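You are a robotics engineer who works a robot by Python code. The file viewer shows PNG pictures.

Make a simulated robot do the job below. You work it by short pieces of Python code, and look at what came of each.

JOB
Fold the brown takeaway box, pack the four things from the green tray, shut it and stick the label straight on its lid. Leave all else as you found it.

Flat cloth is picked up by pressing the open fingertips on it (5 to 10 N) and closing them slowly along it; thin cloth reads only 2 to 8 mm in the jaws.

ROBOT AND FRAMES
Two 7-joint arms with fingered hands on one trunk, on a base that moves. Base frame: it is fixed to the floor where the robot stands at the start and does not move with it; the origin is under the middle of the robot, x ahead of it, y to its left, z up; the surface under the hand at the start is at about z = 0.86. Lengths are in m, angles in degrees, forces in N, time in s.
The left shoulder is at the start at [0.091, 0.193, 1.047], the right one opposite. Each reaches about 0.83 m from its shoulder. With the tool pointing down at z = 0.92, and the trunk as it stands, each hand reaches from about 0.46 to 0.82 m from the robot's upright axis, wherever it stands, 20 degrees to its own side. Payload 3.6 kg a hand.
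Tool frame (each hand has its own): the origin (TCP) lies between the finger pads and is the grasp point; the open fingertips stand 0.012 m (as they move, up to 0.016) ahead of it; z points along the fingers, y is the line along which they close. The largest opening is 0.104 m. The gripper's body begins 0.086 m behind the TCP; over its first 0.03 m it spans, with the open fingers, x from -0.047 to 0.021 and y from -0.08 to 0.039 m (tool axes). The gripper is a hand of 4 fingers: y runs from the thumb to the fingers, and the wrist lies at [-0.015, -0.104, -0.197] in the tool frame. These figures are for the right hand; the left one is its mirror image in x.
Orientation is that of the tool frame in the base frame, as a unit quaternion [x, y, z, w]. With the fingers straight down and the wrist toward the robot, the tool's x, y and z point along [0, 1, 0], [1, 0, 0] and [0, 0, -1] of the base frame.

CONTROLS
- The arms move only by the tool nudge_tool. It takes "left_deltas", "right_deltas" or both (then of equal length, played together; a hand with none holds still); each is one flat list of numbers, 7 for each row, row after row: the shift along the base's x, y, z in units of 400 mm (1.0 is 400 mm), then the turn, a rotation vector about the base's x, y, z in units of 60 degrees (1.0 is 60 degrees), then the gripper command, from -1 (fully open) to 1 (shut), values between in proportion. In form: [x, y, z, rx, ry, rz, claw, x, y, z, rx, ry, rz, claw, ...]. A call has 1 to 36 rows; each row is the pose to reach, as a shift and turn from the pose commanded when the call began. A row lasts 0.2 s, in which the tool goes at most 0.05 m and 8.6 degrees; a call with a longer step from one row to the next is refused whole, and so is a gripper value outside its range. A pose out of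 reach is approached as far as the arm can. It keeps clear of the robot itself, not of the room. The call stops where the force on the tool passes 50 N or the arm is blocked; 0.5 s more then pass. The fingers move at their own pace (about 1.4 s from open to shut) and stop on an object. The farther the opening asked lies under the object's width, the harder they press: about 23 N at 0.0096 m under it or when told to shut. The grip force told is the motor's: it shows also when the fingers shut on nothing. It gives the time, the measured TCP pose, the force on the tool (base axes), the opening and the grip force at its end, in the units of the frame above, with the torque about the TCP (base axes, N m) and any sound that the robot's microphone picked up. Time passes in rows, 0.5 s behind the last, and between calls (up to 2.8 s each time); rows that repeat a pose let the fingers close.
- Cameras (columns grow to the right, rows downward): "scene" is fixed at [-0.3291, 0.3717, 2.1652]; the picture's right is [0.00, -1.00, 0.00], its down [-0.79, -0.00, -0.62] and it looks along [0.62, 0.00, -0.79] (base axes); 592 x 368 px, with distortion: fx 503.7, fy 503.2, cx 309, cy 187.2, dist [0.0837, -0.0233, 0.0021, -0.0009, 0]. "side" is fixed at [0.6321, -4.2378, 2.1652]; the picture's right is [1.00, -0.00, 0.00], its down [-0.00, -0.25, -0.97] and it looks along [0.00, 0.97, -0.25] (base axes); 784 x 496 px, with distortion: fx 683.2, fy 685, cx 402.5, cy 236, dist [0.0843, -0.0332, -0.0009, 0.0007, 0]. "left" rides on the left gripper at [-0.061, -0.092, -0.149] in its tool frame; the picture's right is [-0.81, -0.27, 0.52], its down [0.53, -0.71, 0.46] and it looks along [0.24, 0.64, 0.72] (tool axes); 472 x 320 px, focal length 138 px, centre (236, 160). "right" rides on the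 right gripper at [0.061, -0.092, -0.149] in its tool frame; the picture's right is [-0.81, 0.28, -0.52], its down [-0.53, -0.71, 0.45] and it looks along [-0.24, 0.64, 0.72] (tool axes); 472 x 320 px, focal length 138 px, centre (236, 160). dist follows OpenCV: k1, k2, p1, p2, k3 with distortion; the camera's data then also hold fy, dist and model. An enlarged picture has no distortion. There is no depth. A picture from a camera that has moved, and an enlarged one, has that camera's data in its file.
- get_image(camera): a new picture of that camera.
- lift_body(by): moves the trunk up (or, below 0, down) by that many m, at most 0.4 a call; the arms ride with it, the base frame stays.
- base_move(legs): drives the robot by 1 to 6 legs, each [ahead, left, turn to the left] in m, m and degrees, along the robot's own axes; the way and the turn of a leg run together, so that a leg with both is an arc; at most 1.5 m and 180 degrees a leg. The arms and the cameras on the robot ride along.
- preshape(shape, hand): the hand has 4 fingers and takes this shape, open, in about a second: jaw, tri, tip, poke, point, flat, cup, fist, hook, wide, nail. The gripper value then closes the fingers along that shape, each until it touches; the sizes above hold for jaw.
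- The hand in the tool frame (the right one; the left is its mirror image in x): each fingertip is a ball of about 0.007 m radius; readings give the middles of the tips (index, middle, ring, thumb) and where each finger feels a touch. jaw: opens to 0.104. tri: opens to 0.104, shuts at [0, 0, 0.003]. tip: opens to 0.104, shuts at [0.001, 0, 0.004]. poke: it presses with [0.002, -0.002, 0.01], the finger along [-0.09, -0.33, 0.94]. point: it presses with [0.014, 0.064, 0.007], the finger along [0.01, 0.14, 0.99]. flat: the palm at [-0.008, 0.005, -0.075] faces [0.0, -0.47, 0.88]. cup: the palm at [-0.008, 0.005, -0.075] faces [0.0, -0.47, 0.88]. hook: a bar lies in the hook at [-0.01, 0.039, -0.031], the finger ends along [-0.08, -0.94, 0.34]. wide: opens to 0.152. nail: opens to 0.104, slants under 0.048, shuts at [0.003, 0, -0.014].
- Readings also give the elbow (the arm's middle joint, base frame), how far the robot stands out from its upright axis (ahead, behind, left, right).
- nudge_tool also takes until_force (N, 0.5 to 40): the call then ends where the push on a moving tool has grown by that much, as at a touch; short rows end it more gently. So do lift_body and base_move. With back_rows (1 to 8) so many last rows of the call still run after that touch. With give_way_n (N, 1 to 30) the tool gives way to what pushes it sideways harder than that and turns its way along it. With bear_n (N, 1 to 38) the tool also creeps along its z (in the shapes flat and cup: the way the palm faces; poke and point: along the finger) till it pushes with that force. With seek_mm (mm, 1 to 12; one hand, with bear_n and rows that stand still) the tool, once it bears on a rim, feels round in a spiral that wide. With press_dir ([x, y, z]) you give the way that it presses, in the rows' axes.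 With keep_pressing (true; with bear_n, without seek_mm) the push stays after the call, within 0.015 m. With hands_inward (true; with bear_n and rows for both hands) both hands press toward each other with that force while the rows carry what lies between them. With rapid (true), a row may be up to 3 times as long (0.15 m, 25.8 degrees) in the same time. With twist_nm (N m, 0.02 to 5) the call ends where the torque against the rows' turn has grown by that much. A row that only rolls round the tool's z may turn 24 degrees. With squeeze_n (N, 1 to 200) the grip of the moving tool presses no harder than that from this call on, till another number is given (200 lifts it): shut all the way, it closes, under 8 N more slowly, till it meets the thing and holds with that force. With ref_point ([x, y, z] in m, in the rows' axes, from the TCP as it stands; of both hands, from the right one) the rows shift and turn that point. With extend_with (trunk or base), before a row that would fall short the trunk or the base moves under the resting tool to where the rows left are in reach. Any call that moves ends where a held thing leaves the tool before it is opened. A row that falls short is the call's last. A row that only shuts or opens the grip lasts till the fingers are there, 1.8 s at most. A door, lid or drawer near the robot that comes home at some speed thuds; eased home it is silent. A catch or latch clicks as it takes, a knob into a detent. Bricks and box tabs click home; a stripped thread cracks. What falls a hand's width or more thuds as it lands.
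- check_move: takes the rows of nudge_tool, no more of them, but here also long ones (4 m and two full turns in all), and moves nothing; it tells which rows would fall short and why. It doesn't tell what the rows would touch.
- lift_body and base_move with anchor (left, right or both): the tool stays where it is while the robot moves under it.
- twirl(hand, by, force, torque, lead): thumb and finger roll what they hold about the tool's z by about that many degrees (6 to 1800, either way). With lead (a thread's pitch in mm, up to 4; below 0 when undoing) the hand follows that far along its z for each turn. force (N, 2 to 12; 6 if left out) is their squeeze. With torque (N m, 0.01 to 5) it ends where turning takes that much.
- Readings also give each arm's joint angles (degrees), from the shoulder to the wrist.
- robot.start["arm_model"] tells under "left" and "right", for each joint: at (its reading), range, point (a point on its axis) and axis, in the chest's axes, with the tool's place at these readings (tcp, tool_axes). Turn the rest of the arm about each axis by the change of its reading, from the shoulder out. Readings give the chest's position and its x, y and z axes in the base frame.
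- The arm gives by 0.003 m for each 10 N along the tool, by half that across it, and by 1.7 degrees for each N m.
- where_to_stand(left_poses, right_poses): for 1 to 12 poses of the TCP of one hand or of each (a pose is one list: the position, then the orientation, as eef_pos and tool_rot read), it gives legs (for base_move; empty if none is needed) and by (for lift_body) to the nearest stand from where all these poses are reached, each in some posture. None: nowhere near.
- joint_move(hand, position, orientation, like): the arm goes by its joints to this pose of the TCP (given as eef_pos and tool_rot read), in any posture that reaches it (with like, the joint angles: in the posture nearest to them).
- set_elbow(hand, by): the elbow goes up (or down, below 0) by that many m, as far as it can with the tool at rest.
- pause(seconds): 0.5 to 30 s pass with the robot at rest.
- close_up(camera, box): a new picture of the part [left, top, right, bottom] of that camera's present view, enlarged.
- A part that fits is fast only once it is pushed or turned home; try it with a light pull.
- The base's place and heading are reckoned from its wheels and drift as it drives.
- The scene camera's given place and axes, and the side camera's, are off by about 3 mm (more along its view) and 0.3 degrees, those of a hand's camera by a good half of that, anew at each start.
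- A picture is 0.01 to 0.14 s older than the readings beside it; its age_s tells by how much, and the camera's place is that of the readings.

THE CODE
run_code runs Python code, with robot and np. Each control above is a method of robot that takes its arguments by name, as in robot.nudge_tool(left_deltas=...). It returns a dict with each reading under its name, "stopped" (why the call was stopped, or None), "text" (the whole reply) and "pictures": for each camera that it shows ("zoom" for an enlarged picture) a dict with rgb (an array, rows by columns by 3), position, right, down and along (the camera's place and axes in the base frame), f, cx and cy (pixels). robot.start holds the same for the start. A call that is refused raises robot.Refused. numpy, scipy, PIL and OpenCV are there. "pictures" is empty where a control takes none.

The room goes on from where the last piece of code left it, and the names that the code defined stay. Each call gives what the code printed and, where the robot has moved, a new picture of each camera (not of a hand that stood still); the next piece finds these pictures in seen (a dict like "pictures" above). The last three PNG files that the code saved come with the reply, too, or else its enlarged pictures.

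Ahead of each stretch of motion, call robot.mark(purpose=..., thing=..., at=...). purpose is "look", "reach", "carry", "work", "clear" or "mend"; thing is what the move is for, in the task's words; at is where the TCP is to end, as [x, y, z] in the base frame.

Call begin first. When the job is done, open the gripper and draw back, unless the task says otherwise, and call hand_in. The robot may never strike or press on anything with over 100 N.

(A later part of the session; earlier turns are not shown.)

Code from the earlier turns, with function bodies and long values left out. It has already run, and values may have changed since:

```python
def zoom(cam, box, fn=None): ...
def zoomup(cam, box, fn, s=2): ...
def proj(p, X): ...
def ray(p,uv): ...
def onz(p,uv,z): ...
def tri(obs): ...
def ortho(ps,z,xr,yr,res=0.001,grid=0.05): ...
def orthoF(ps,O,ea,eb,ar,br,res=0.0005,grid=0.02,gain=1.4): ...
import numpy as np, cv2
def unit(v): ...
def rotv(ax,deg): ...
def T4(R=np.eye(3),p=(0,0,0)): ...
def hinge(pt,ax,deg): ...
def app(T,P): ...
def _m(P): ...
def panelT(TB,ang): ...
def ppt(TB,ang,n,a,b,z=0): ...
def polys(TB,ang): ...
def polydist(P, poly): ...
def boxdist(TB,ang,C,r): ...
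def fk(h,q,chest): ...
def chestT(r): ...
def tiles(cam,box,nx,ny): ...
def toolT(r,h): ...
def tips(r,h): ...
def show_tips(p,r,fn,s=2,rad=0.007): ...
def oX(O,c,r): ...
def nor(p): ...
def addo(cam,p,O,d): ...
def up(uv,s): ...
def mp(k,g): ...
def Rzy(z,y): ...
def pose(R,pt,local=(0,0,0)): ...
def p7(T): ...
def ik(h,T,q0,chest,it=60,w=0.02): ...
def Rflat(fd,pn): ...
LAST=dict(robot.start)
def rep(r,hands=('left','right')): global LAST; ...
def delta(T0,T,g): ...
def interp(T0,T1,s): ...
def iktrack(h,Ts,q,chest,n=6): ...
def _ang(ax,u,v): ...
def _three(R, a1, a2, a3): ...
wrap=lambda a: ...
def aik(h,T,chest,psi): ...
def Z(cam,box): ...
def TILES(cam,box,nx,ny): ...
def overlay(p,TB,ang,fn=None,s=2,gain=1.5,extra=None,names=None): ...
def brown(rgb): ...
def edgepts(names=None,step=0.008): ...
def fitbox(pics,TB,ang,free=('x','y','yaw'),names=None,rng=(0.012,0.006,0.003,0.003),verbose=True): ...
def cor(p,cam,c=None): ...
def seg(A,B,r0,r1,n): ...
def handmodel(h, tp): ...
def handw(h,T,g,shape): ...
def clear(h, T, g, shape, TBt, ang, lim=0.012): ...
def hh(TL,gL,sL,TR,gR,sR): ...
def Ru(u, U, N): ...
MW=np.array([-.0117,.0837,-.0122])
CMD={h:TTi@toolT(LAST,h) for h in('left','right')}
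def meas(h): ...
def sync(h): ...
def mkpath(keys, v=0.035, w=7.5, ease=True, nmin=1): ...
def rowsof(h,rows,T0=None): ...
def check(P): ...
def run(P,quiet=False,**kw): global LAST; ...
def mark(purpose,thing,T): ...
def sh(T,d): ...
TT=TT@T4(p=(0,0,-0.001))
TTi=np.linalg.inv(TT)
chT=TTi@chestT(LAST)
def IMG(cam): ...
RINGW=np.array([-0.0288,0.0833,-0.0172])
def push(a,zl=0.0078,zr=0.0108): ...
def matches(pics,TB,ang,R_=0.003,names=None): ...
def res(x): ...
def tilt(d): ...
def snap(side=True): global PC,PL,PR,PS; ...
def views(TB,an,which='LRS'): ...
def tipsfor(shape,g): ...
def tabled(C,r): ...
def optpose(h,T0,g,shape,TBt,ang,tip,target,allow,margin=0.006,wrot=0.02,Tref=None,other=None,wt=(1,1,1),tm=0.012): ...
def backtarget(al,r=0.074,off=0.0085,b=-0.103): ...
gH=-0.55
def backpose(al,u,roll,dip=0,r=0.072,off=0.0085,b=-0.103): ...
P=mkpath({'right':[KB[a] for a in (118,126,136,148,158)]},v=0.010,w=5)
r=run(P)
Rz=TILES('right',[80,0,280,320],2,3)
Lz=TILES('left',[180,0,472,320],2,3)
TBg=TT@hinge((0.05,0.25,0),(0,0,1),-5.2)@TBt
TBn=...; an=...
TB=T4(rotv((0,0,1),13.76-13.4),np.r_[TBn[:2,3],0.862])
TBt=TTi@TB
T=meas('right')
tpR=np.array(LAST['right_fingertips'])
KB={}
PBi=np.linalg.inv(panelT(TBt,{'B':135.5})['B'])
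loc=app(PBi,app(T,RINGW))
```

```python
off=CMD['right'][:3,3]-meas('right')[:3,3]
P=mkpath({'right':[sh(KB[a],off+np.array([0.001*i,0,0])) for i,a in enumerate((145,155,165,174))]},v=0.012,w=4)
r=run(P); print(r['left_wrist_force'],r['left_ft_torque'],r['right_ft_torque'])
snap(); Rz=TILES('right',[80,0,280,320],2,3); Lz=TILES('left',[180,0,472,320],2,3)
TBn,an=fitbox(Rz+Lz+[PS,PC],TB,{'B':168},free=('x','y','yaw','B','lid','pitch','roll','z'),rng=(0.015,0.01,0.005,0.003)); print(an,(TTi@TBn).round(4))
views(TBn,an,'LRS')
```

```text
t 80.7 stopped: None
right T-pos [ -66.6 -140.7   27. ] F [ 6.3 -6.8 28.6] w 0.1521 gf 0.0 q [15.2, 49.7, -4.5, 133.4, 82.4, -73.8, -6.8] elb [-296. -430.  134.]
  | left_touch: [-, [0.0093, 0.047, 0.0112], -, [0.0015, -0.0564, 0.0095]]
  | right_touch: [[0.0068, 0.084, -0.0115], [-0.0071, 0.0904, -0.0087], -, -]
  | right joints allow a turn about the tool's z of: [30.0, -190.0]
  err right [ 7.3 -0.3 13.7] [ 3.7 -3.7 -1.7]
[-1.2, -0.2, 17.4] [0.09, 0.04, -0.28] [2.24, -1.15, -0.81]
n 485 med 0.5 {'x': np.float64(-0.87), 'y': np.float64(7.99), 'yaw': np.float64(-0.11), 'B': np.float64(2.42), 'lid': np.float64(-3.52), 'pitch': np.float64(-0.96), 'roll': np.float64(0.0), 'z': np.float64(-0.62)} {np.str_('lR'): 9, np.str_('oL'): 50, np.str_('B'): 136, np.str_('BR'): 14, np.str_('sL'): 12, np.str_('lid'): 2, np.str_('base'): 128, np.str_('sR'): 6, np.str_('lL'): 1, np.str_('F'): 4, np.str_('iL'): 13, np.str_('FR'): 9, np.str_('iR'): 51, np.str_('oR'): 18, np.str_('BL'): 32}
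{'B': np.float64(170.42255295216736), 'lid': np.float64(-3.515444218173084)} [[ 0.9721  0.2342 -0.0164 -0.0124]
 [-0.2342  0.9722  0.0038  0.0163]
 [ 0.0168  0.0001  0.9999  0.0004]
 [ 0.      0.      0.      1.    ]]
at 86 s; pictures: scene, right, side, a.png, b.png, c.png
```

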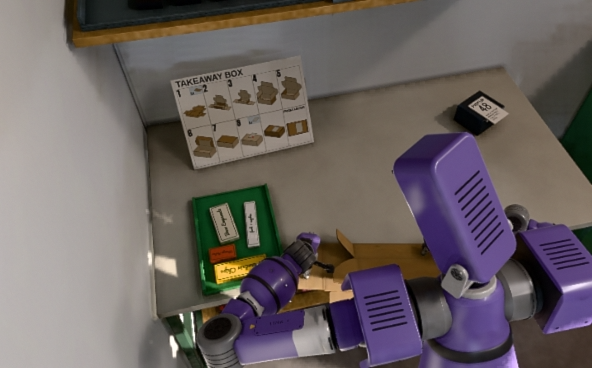

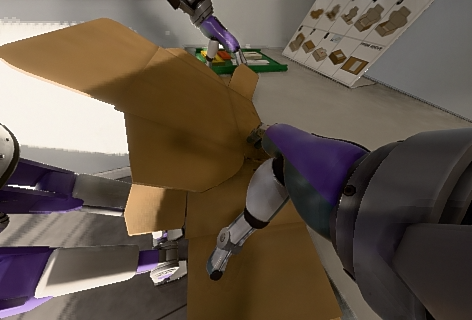

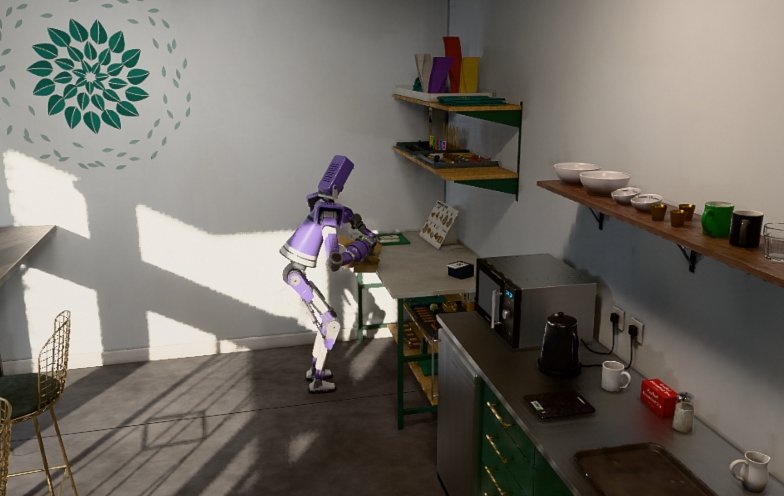

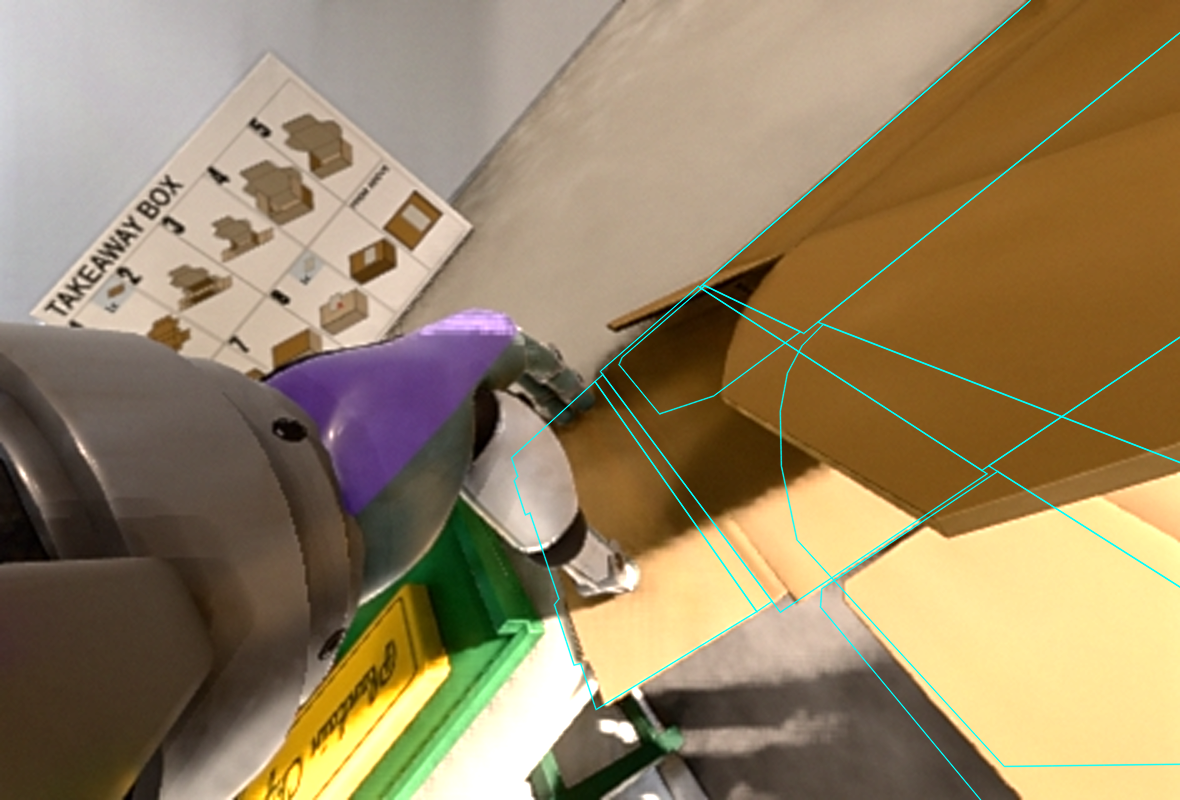

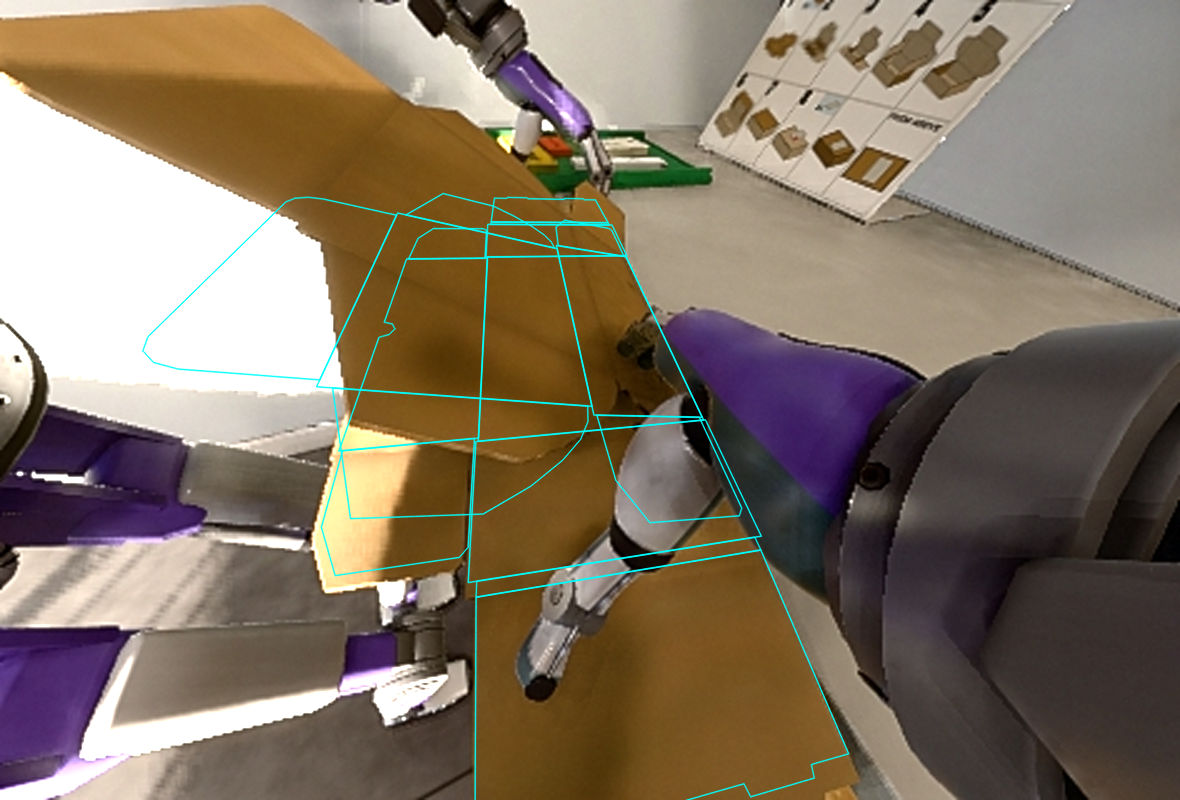

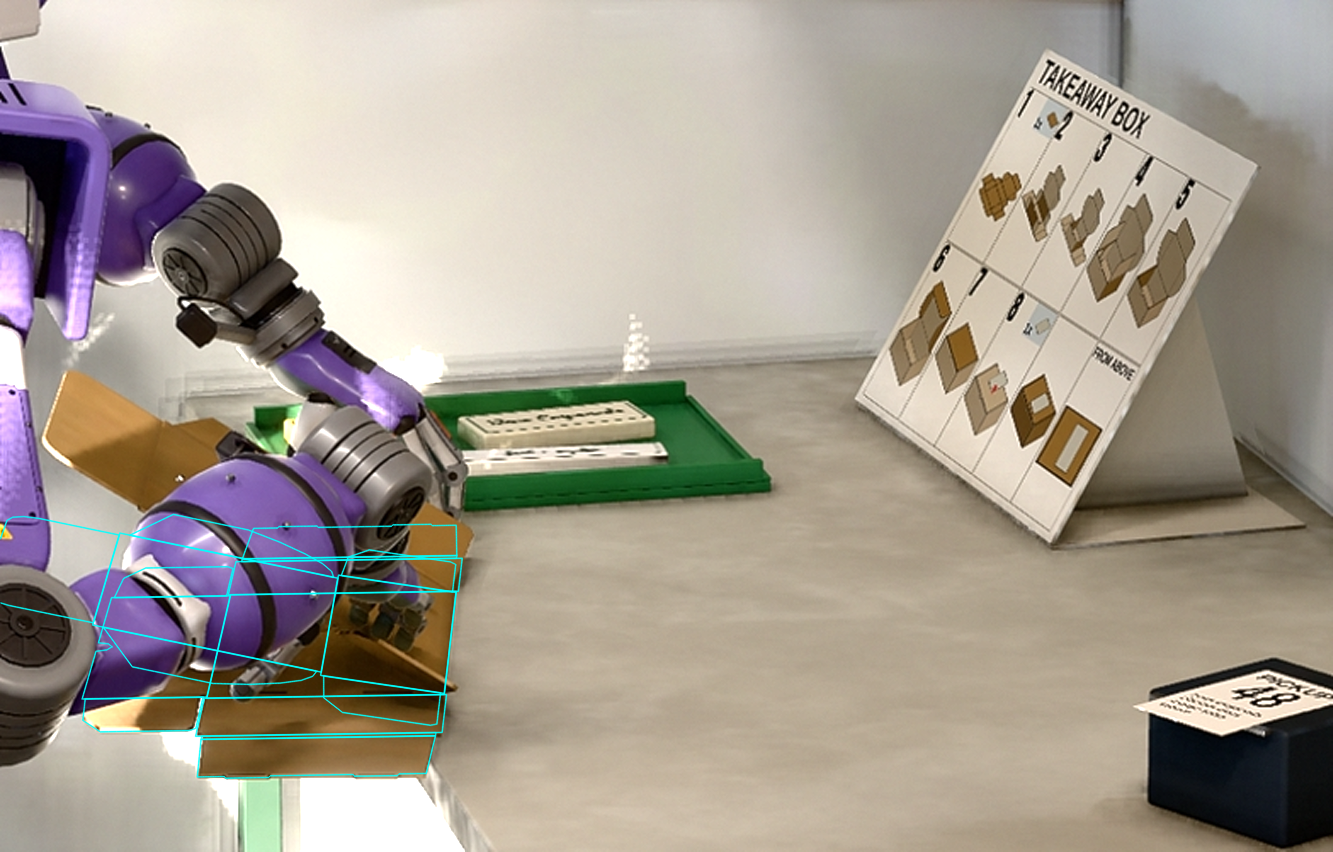

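```python
TBn,an=fitbox(Rz+Lz+[PS,PC],TB,{'B':151,'BL':-30,'BR':-30},free=('x','y','yaw','B','lid','BL','BR'),rng=(0.015,0.01,0.005,0.003)); print(an,(TTi@TBn).round(4))
views(TBn,an,'LRS')
print((app(np.linalg.inv(panelT(TBn,an)['B']),tips(LAST,'right'))*1e3).round(1))
```

```text
n 608 med 0.67 {'x': np.float64(-0.6), 'y': np.float64(5.95), 'yaw': np.float64(-0.14), 'B': np.float64(-0.94), 'lid': np.float64(-1.18), 'BL': np.float64(-2.93), 'BR': np.float64(8.99)} {np.str_('lR'): 12, np.str_('oL'): 44, np.str_('B'): 120, np.str_('BR'): 6, np.str_('sL'): 13, np.str_('lid'): 19, np.str_('base'): 130, np.str_('lF'): 59, np.str_('lL'): 49, np.str_('sR'): 3, np.str_('F'): 5, np.str_('iL'): 18, np.str_('FR'): 9, np.str_('iR'): 48, np.str_('oR'): 18, np.str_('BL'): 55}
{'B': np.float64(150.05947764194337), 'BL': np.float64(-32.932265708040234), 'BR': np.float64(-21.008110615755115), 'lid': np.float64(-1.1769942349949245)} [[ 0.972   0.2348  0.     -0.0126]
 [-0.2348  0.972   0.      0.0142]
 [ 0.      0.      1.      0.001 ]
 [ 0.      0.      0.      1.    ]]
[[ 146.2  -87.7  -10.6]
 [ 129.4  -92.1  -11.4]
 [ 115.3 -101.7  -10.4]
 [ 203.  -242.    27.9]]
at 86 s; pictures: a.png, b.png, c.png
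```

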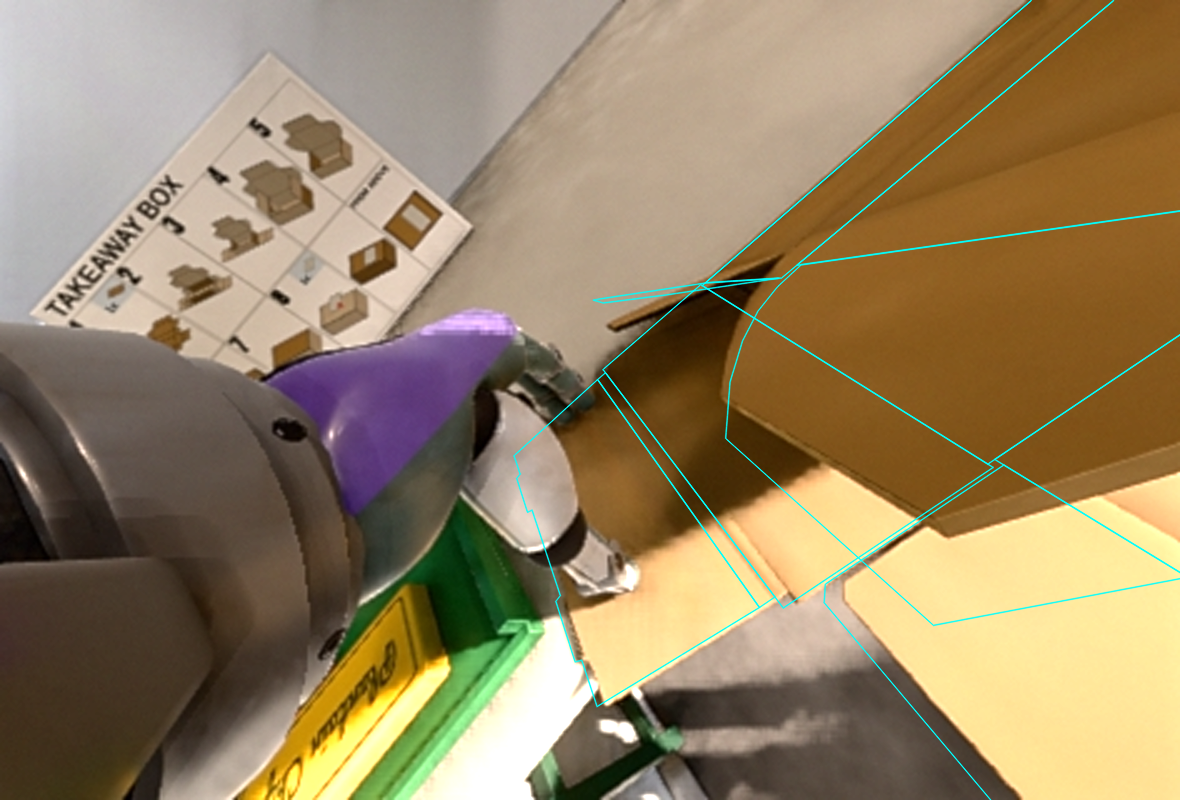

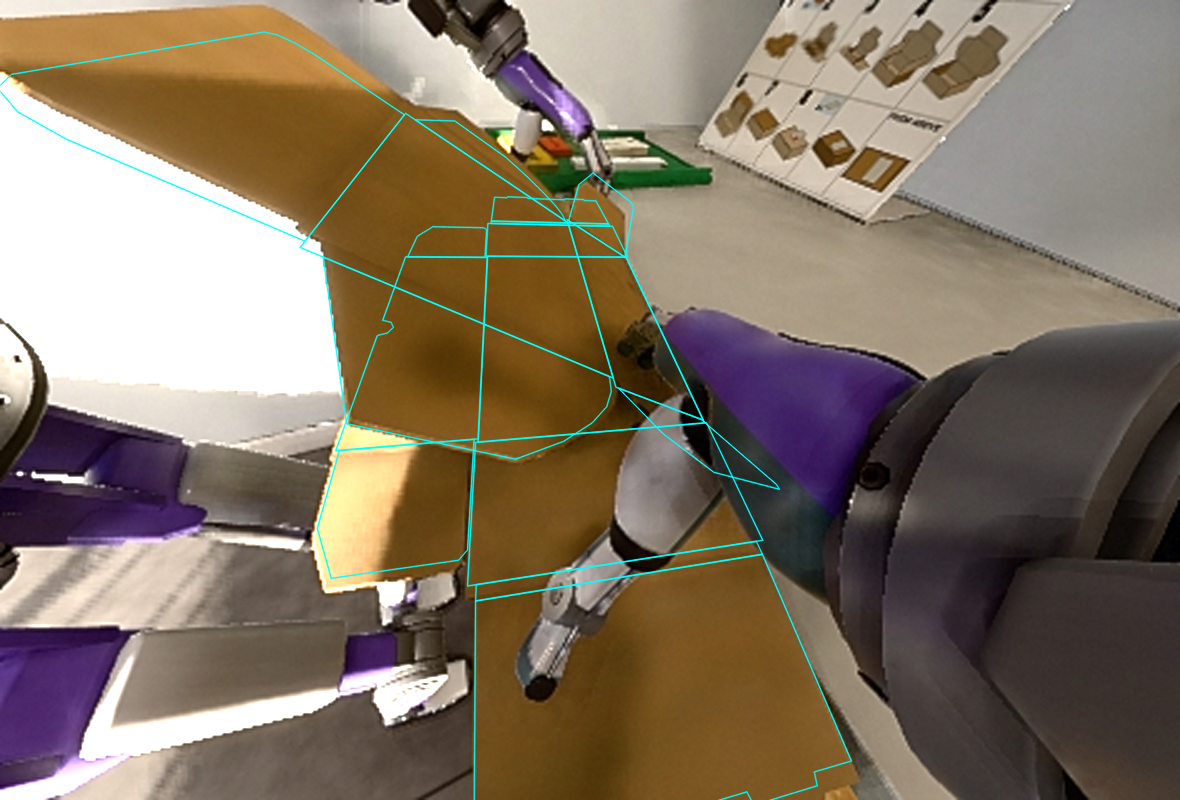

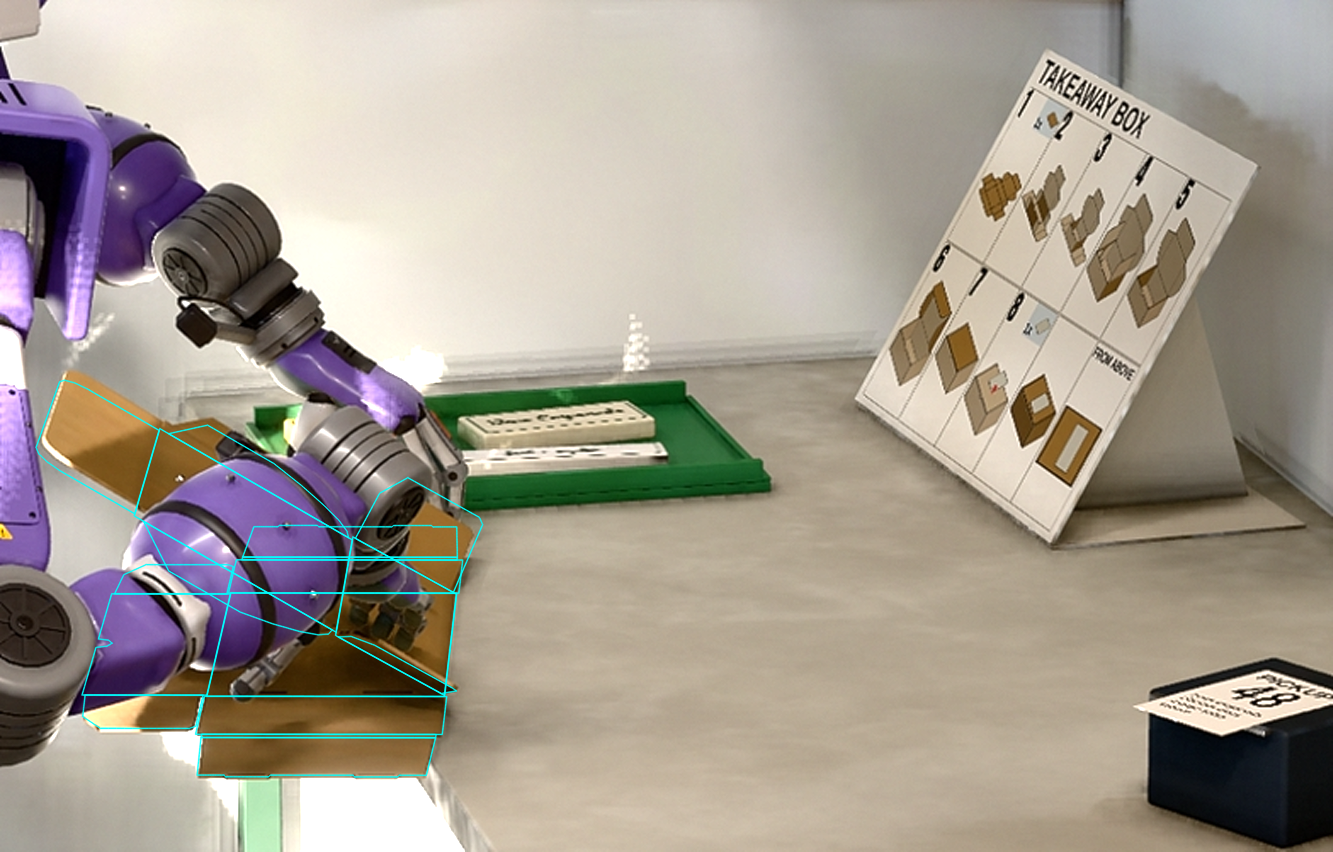

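```python
TBt=TTi@TB
ks=[pose(meas('right')[:3,:3],app(panelT(TBt,{'B':143})['B'],[0.132,-0.093,-0.008]),MW)]
for al,u,ro,dip in ((128,46,104,16),(108,46,95,13),(88,46,82,12),(70,46,66,10),(55,45,48,8)):
    ks.append(backpose(al,u,ro,dip,r=0.055 if al>80 else 0.062,b=-0.095))
for T,al in zip(ks,(143,128,108,88,70,55)): print(al,clear('right',T,-1,'wide',TBt,{'B':al},0.004),app(T,[-.015,-.104,-.197]).round(3))
Lh=sh(CMD['left'],(0,0,-0.004))
P=mkpath({'right':ks,'left':[Lh]*6},v=0.018,w=8); check(P)
```

```text
143 B:tip0-1 B:tip1+1 lid:tip0+4 [-0.05  -0.293  0.201]
128 BR:palm-5 B:tip2-3 BR:prox-1 B:tip1+1 BR:tip2+4 [-0.087 -0.333  0.104]
108 BR:palm-1 B:tip2+0 B:tip1+1 [-0.044 -0.347  0.109]
88 B:tip1+1 B:tip2+2 BR:palm+2 B:tip0+3 [-0.007 -0.357  0.107]
70 B:tip1+1 B:tip0+3 B:tip2+3 BR:palm+3 lid:tip0+3 [ 0.024 -0.366  0.095]
55 BR:palm+0 B:tip1+1 B:tip2+2 B:tip0+3 lid:tip0+3 [ 0.037 -0.37   0.076]
20 rows: ['every row is in reach']
at 86 s; pictures: scene, side
```

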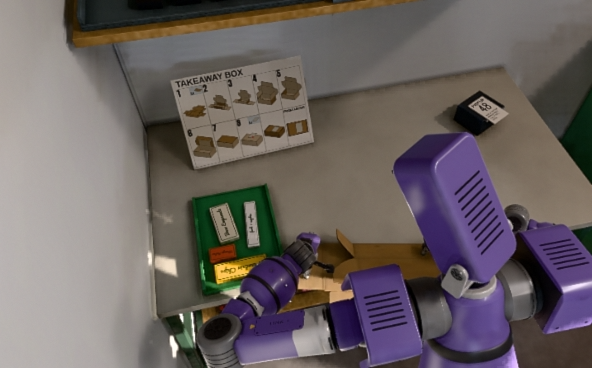

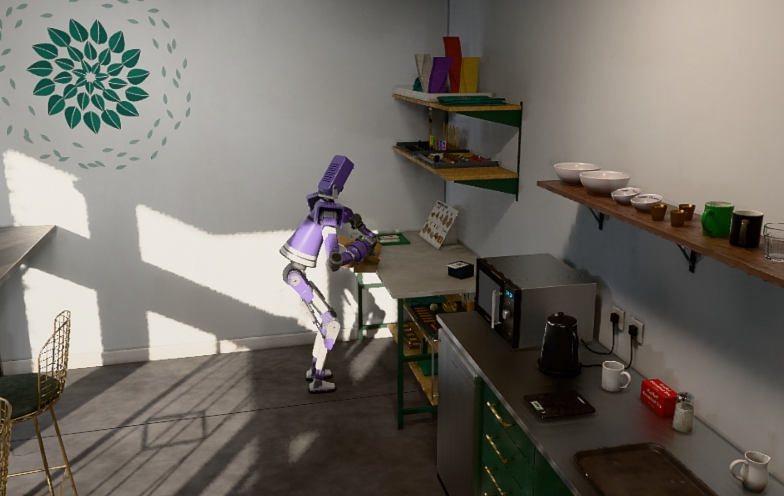

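```python
ks=ks[:1]
for al,u,ro,dip in ((126,48,108,30),(106,48,95,24),(86,48,82,18),(68,47,66,13),(52,46,52,10)):
    ks.append(backpose(al,u,ro,dip,r=0.055 if al>80 else 0.064,b=-0.095))
print([clear('right',T,-1,'wide',TBt,{'B':al},0.002) for T,al in zip(ks,(143,126,106,86,68,52))],app(ks[-1],[-.015,-.104,-.197]))
P=mkpath({'right':ks,'left':[Lh]*6},v=0.018,w=8)
mark('clear','back wall: let it rise',ks[-1])
r=run(P); print(r['left_ft_torque'],r['right_ft_torque'])
snap(); Rz=TILES('right',[80,0,280,320],2,3); Lz=TILES('left',[180,0,472,320],2,3)
views(TB,{'B':72},'LRS')
```

```text
['B:tip0-1 B:tip1+1', 'B:tip2-1 B:tip1+1', 'B:tip1+1 B:tip2+1', 'B:tip1+1', 'B:tip1+1 B:tip0+2 lid:tip0+2', 'B:tip0+1 B:tip1+1 lid:tip0+1'] [ 0.0512 -0.3721  0.0781]
t 90.6 stopped: None
right T-pos [  34.  -153.   104.1] F [-0.8  0.6 -0.6] w 0.1521 gf 0.0 q [30.7, 37.7, -7.2, 90.7, 125.7, -84.6, 40.6] elb [-233. -381.   96.]
left T-pos [ 54.4 240.1  11.8] F [-0.8  0.3 24.4] w 0.0799 gf 0.5 q [40.7, 79.7, -40.5, 132.6, 42.0, -47.1, 38.6] elb [-239.  496.  277.]
  | left_touch: [-, [0.0083, 0.0464, 0.0106], -, [0.0024, -0.0569, 0.0095]]
  | left joints allow a turn about the tool's z of: [210.0, -70.0]
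  | right joints allow a turn about the tool's z of: [90.0, -100.0]
  err right [ 0.2 -2.   0.5] [ 0.1 -0.2  0.2]
  err left [ 0.8  0.4 12.2] [ 0.3 -0.3 -1. ]
[0.17, 0.26, -0.24] [0.0, 0.01, 0.01]
at 91 s; pictures: scene, right, side, a.png, b.png, c.png
```

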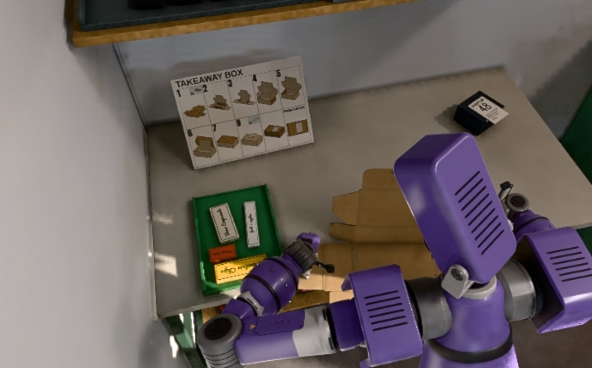

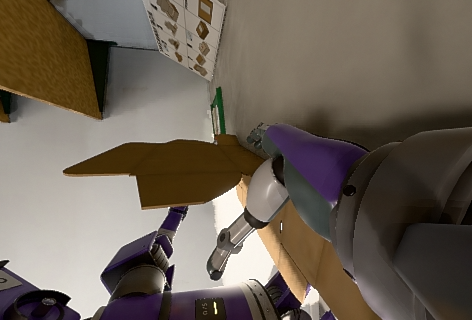

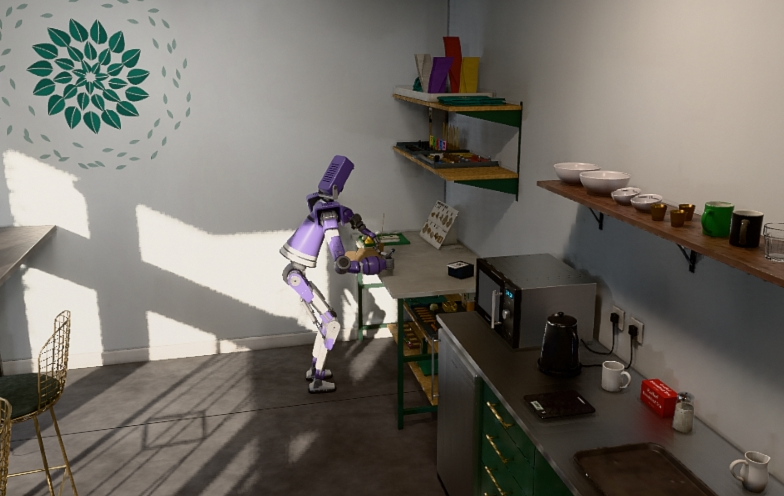

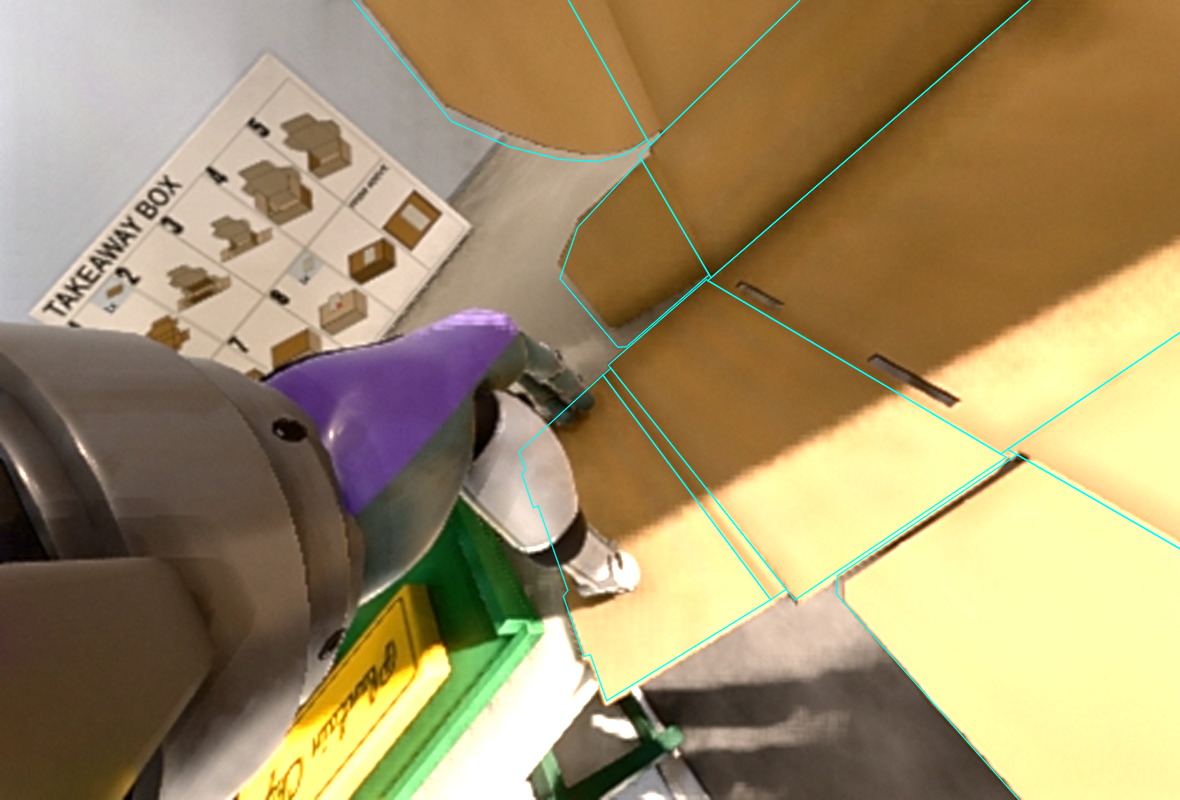

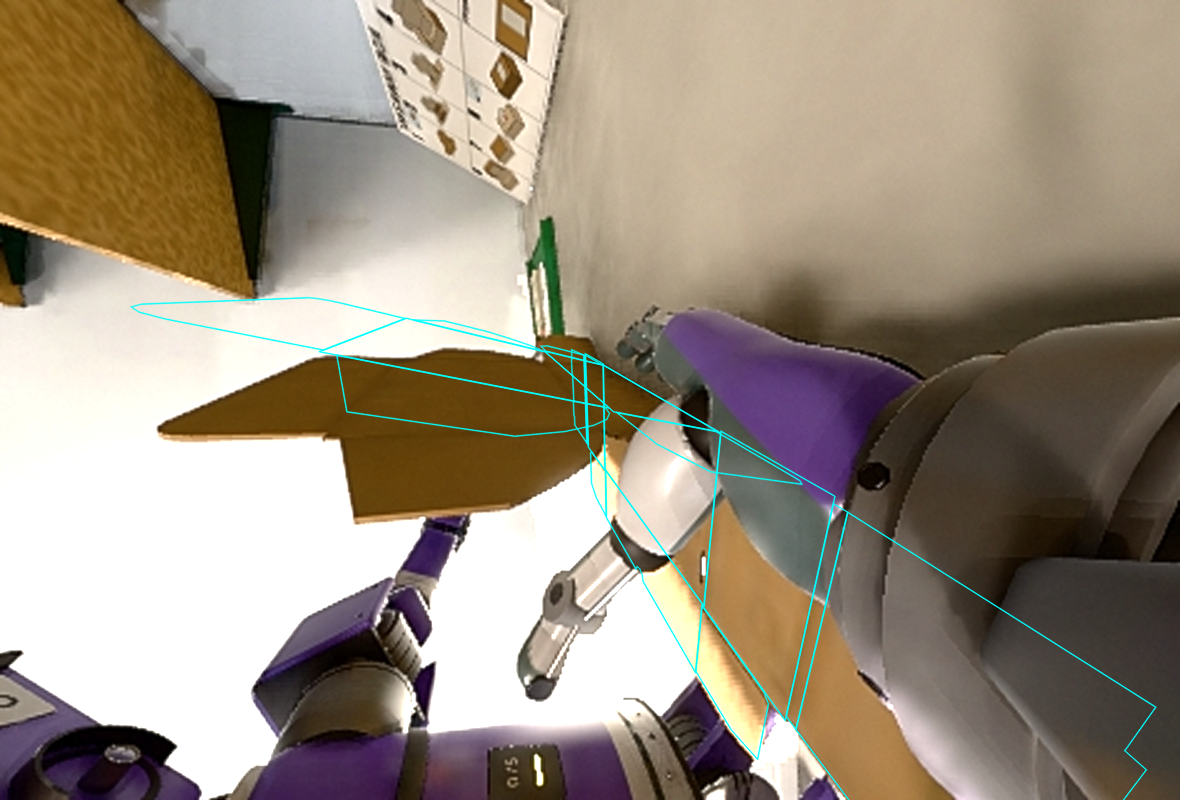

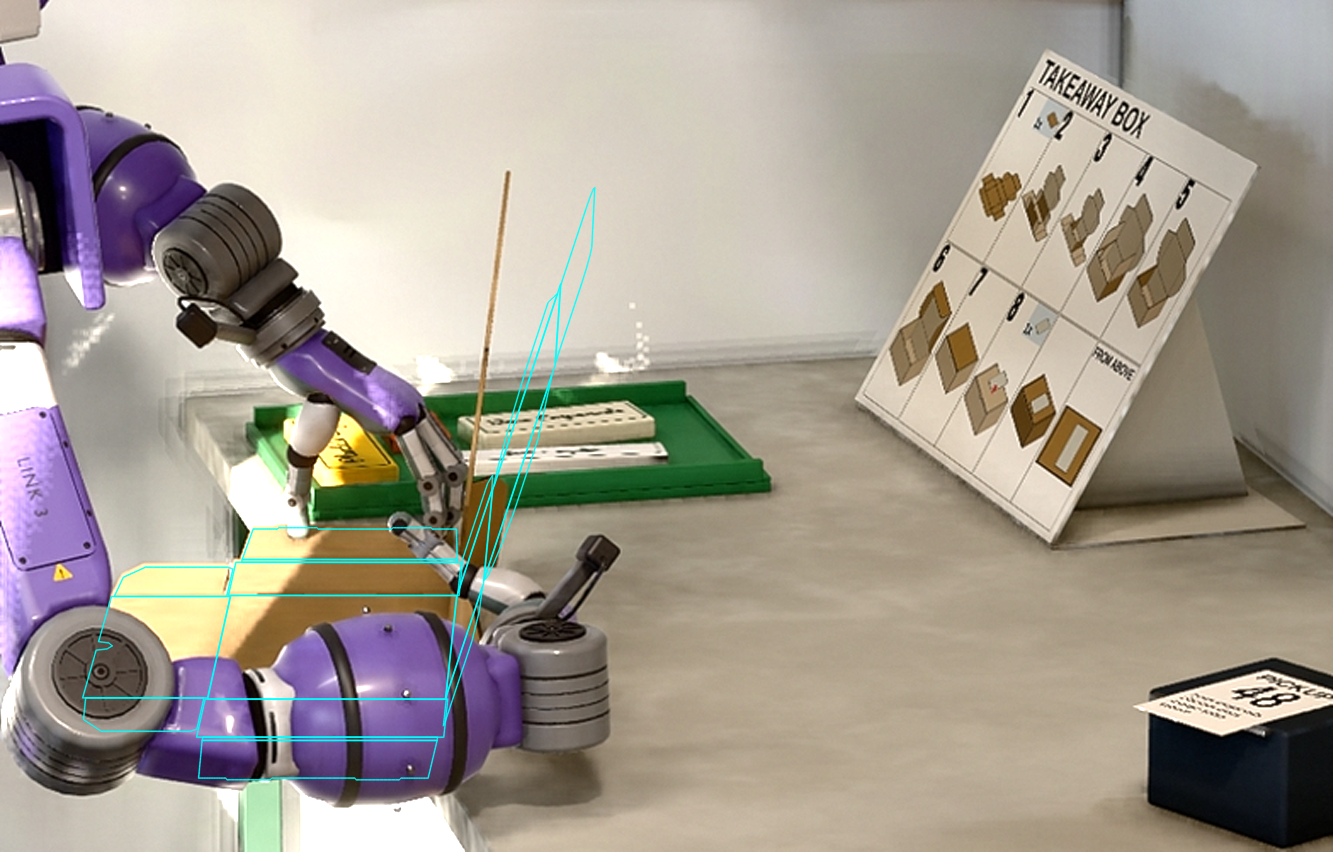

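```python
TBn,an=fitbox(Rz+Lz+[PS,PC],TB,{'B':84,'BL':-20,'BR':-15},free=('x','y','yaw','B','lid','BL'),rng=(0.01,0.005,0.003)); print(an,(TTi@TBn).round(4))
def lidangle():
    p=Z('side',[365,200,405,260]); return p
p=lidangle(); overlay(p,TB,an,'a.png'); print(p['age_s'])
overlay(PL,TB,an,'b.png',2.5); overlay(PC,TB,an,'c.png',2)
```

```text
n 453 med 0.78 {'x': np.float64(0.1), 'y': np.float64(1.88), 'yaw': np.float64(-0.45), 'B': np.float64(-0.42), 'lid': np.float64(-0.85), 'BL': np.float64(-0.13)} {np.str_('lR'): 40, np.str_('oL'): 29, np.str_('B'): 54, np.str_('BR'): 12, np.str_('sL'): 6, np.str_('lid'): 30, np.str_('FL'): 1, np.str_('base'): 41, np.str_('lF'): 53, np.str_('lL'): 78, np.str_('sR'): 1, np.str_('F'): 2, np.str_('iL'): 13, np.str_('FR'): 6, np.str_('oR'): 2, np.str_('BL'): 85}
{'B': np.float64(83.57565170142534), 'BL': np.float64(-20.12775317347973), 'BR': -15, 'lid': np.float64(-0.8496162748432711)} [[ 0.9708  0.24    0.     -0.0129]
 [-0.24    0.9708  0.      0.0101]
 [ 0.      0.      1.      0.001 ]
 [ 0.      0.      0.      1.    ]]
0.085
at 91 s; pictures: a.png, b.png, c.png
```

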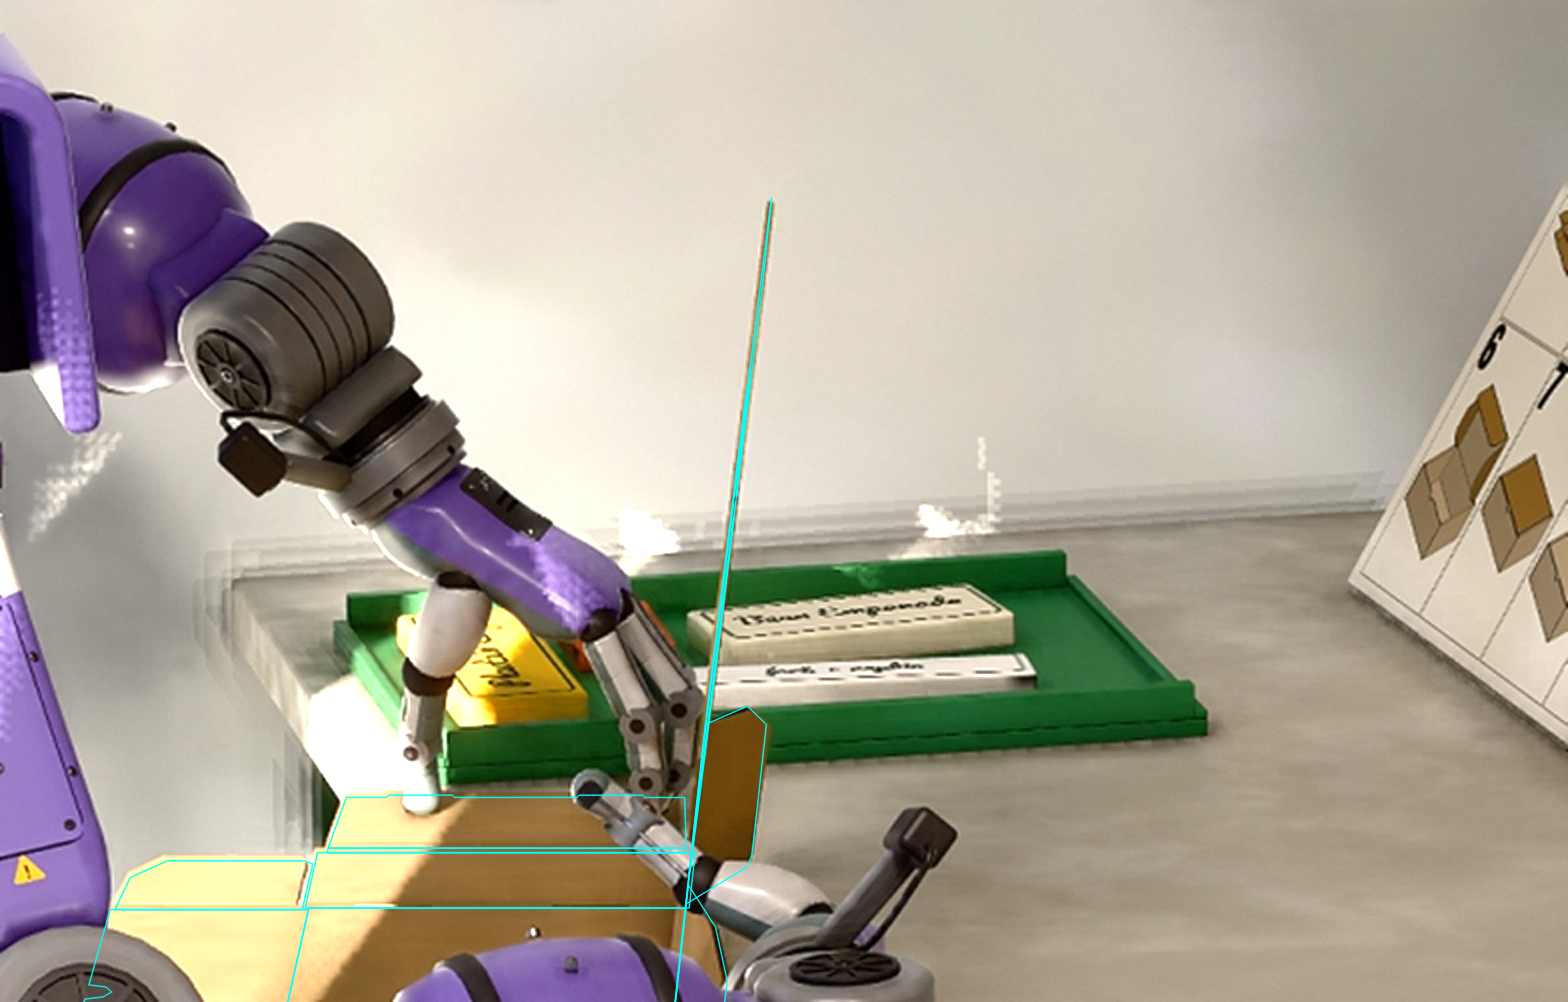

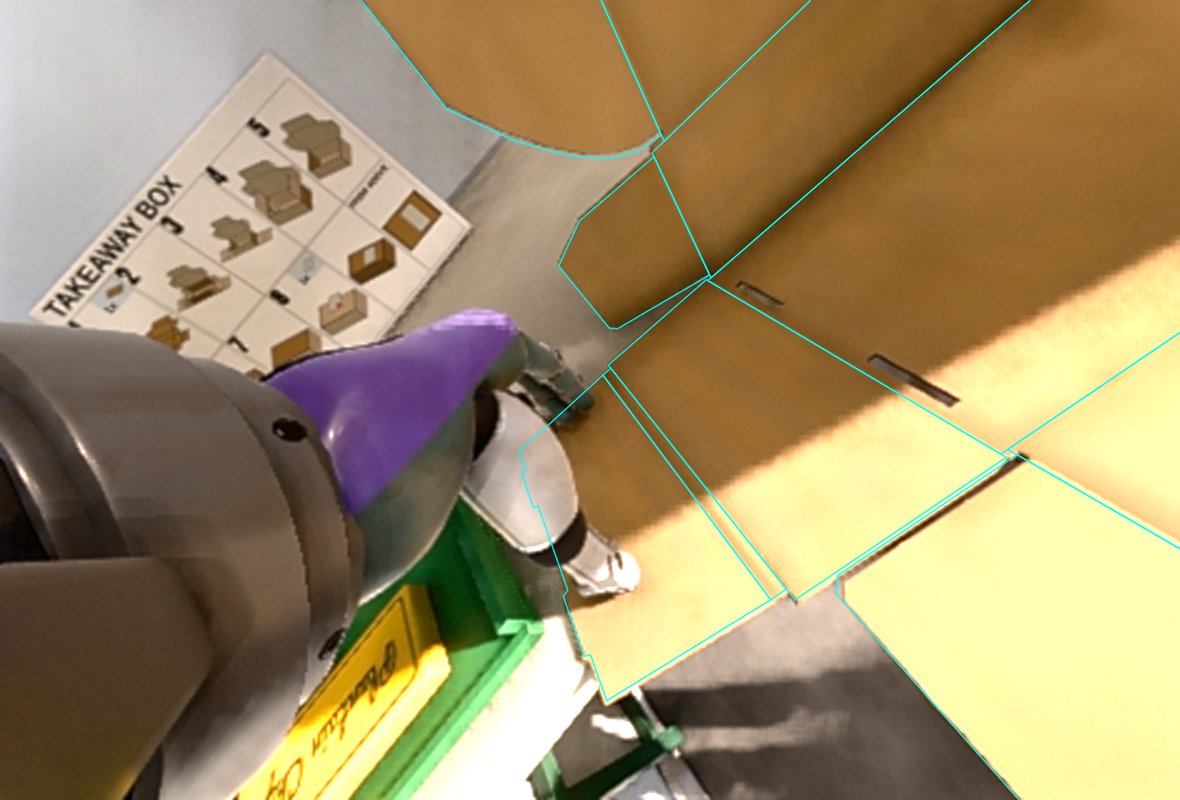

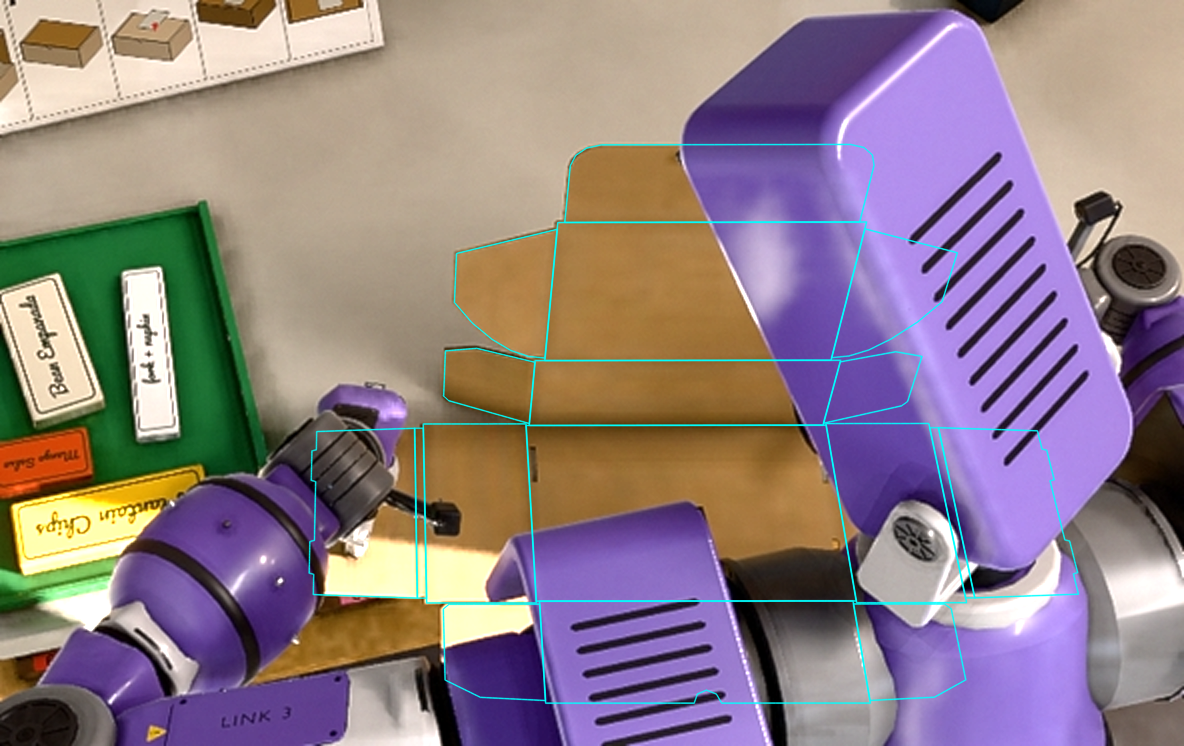

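```python
ANG={'B':83.6,'BL':-20,'BR':-20}
def Rpy(pitch,yaw,roll=0):
    # palm-down hand: tool z 'pitch' below the horizontal, heading yaw to the left; roll about tool z
    return rotv((0,0,1),yaw)@rotv((0,1,0),pitch)@Rzy((1,0,0),(0,0,1))@rotv((0,0,1),roll)
def sweep(h,P,shape,TBt,ang,lim=0.008):
    for i,(T,g) in enumerate(P[h]):
        c=clear(h,T,g,shape,TBt,ang,lim)
        if c: print('  row',i,c)
gF=-0.4; tpF=tipsfor('wide',gF)
def pivot(d): return hinge((0.05,0.245,0),(0,0,1),d)
def edgepush(d,gap=0.0,z=-0.016):
    Tb=pivot(d)@TBt
    return pose(Rpy(55,55),app(Tb,[-0.158-0.004-gap,-0.062,z]),tpF[2])
W1=sh(CMD['right'],TBt[:3,:3]@np.array([0.0,-0.115,0.03]))
W2=pose(rotv((1,0,0),0)@interp(W1,edgepush(0),0.45)[:3,:3],app(TBt,[-0.02,-0.235,0.12]),tpF[1])
W3=sh(edgepush(0,0.02),(-0.005,-0.02,0.065))
P=mkpath({'right':[W1,(W2,gF),W3,edgepush(0,0.014)]},v=[0.03,0.04,0.04,0.02],w=8); check(P); sweep('right',P,'wide',TBt,ANG,0.012)
for d in (0,7,13.4): print(d,clear('right',edgepush(d),gF,'wide',pivot(d)@TBt,ANG,0.012),app(edgepush(d),[-.015,-.104,-.197]).round(3))
for q,e,pts in iktrack('right',[W1,W2,W3,edgepush(0),edgepush(13.4)],LAST['right_joint angles'],chT): print(q.round(),round(e,4),pts[3])
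```

```text
31 rows: ['right hand would fall short: row 19, 20, 21, 22, 23, 24, 25, 26, 27, 28, 29, 30, 31 (row 19: joint 4 at its end (1 is at the shoulder); short by 0.013 m and 4.0 degrees; the last pose is in reach with the trunk moved by 0.05 m; with extend_with the robot looks for a place from which the rows are in reach)']
  row 2 BR:tip2+11
  row 30 F:mid+10
0 F:mid-4 F:tip2+1 F:prox+11 [-0.338 -0.209  0.051]
7 F:mid-3 F:tip2+1 [-0.304 -0.236  0.051]
13.4 F:mid-2 F:tip2+2 [-0.271 -0.257  0.051]
[ 26.  48.   3.  84. 136. -97.  38.] 0.0 [-0.2585 -0.4276  0.1332]
[-10.  36.  44. 124. 123. -95.   1.] 0.0 [-0.4126 -0.3909  0.1315]
[ -55.  -22.   19.  143.   91.  -81. -113.] 0.0119 [-0.5688 -0.0832  0.2609]
[ -43.  -22.   16.  133.   84.  -78. -114.] 0.0 [-0.5472 -0.083   0.2061]
[ -25.  -20.   27.  132.   82.  -86. -100.] 0.0 [-0.4993 -0.0974  0.1311]
at 91 s; pictures: scene, side
```

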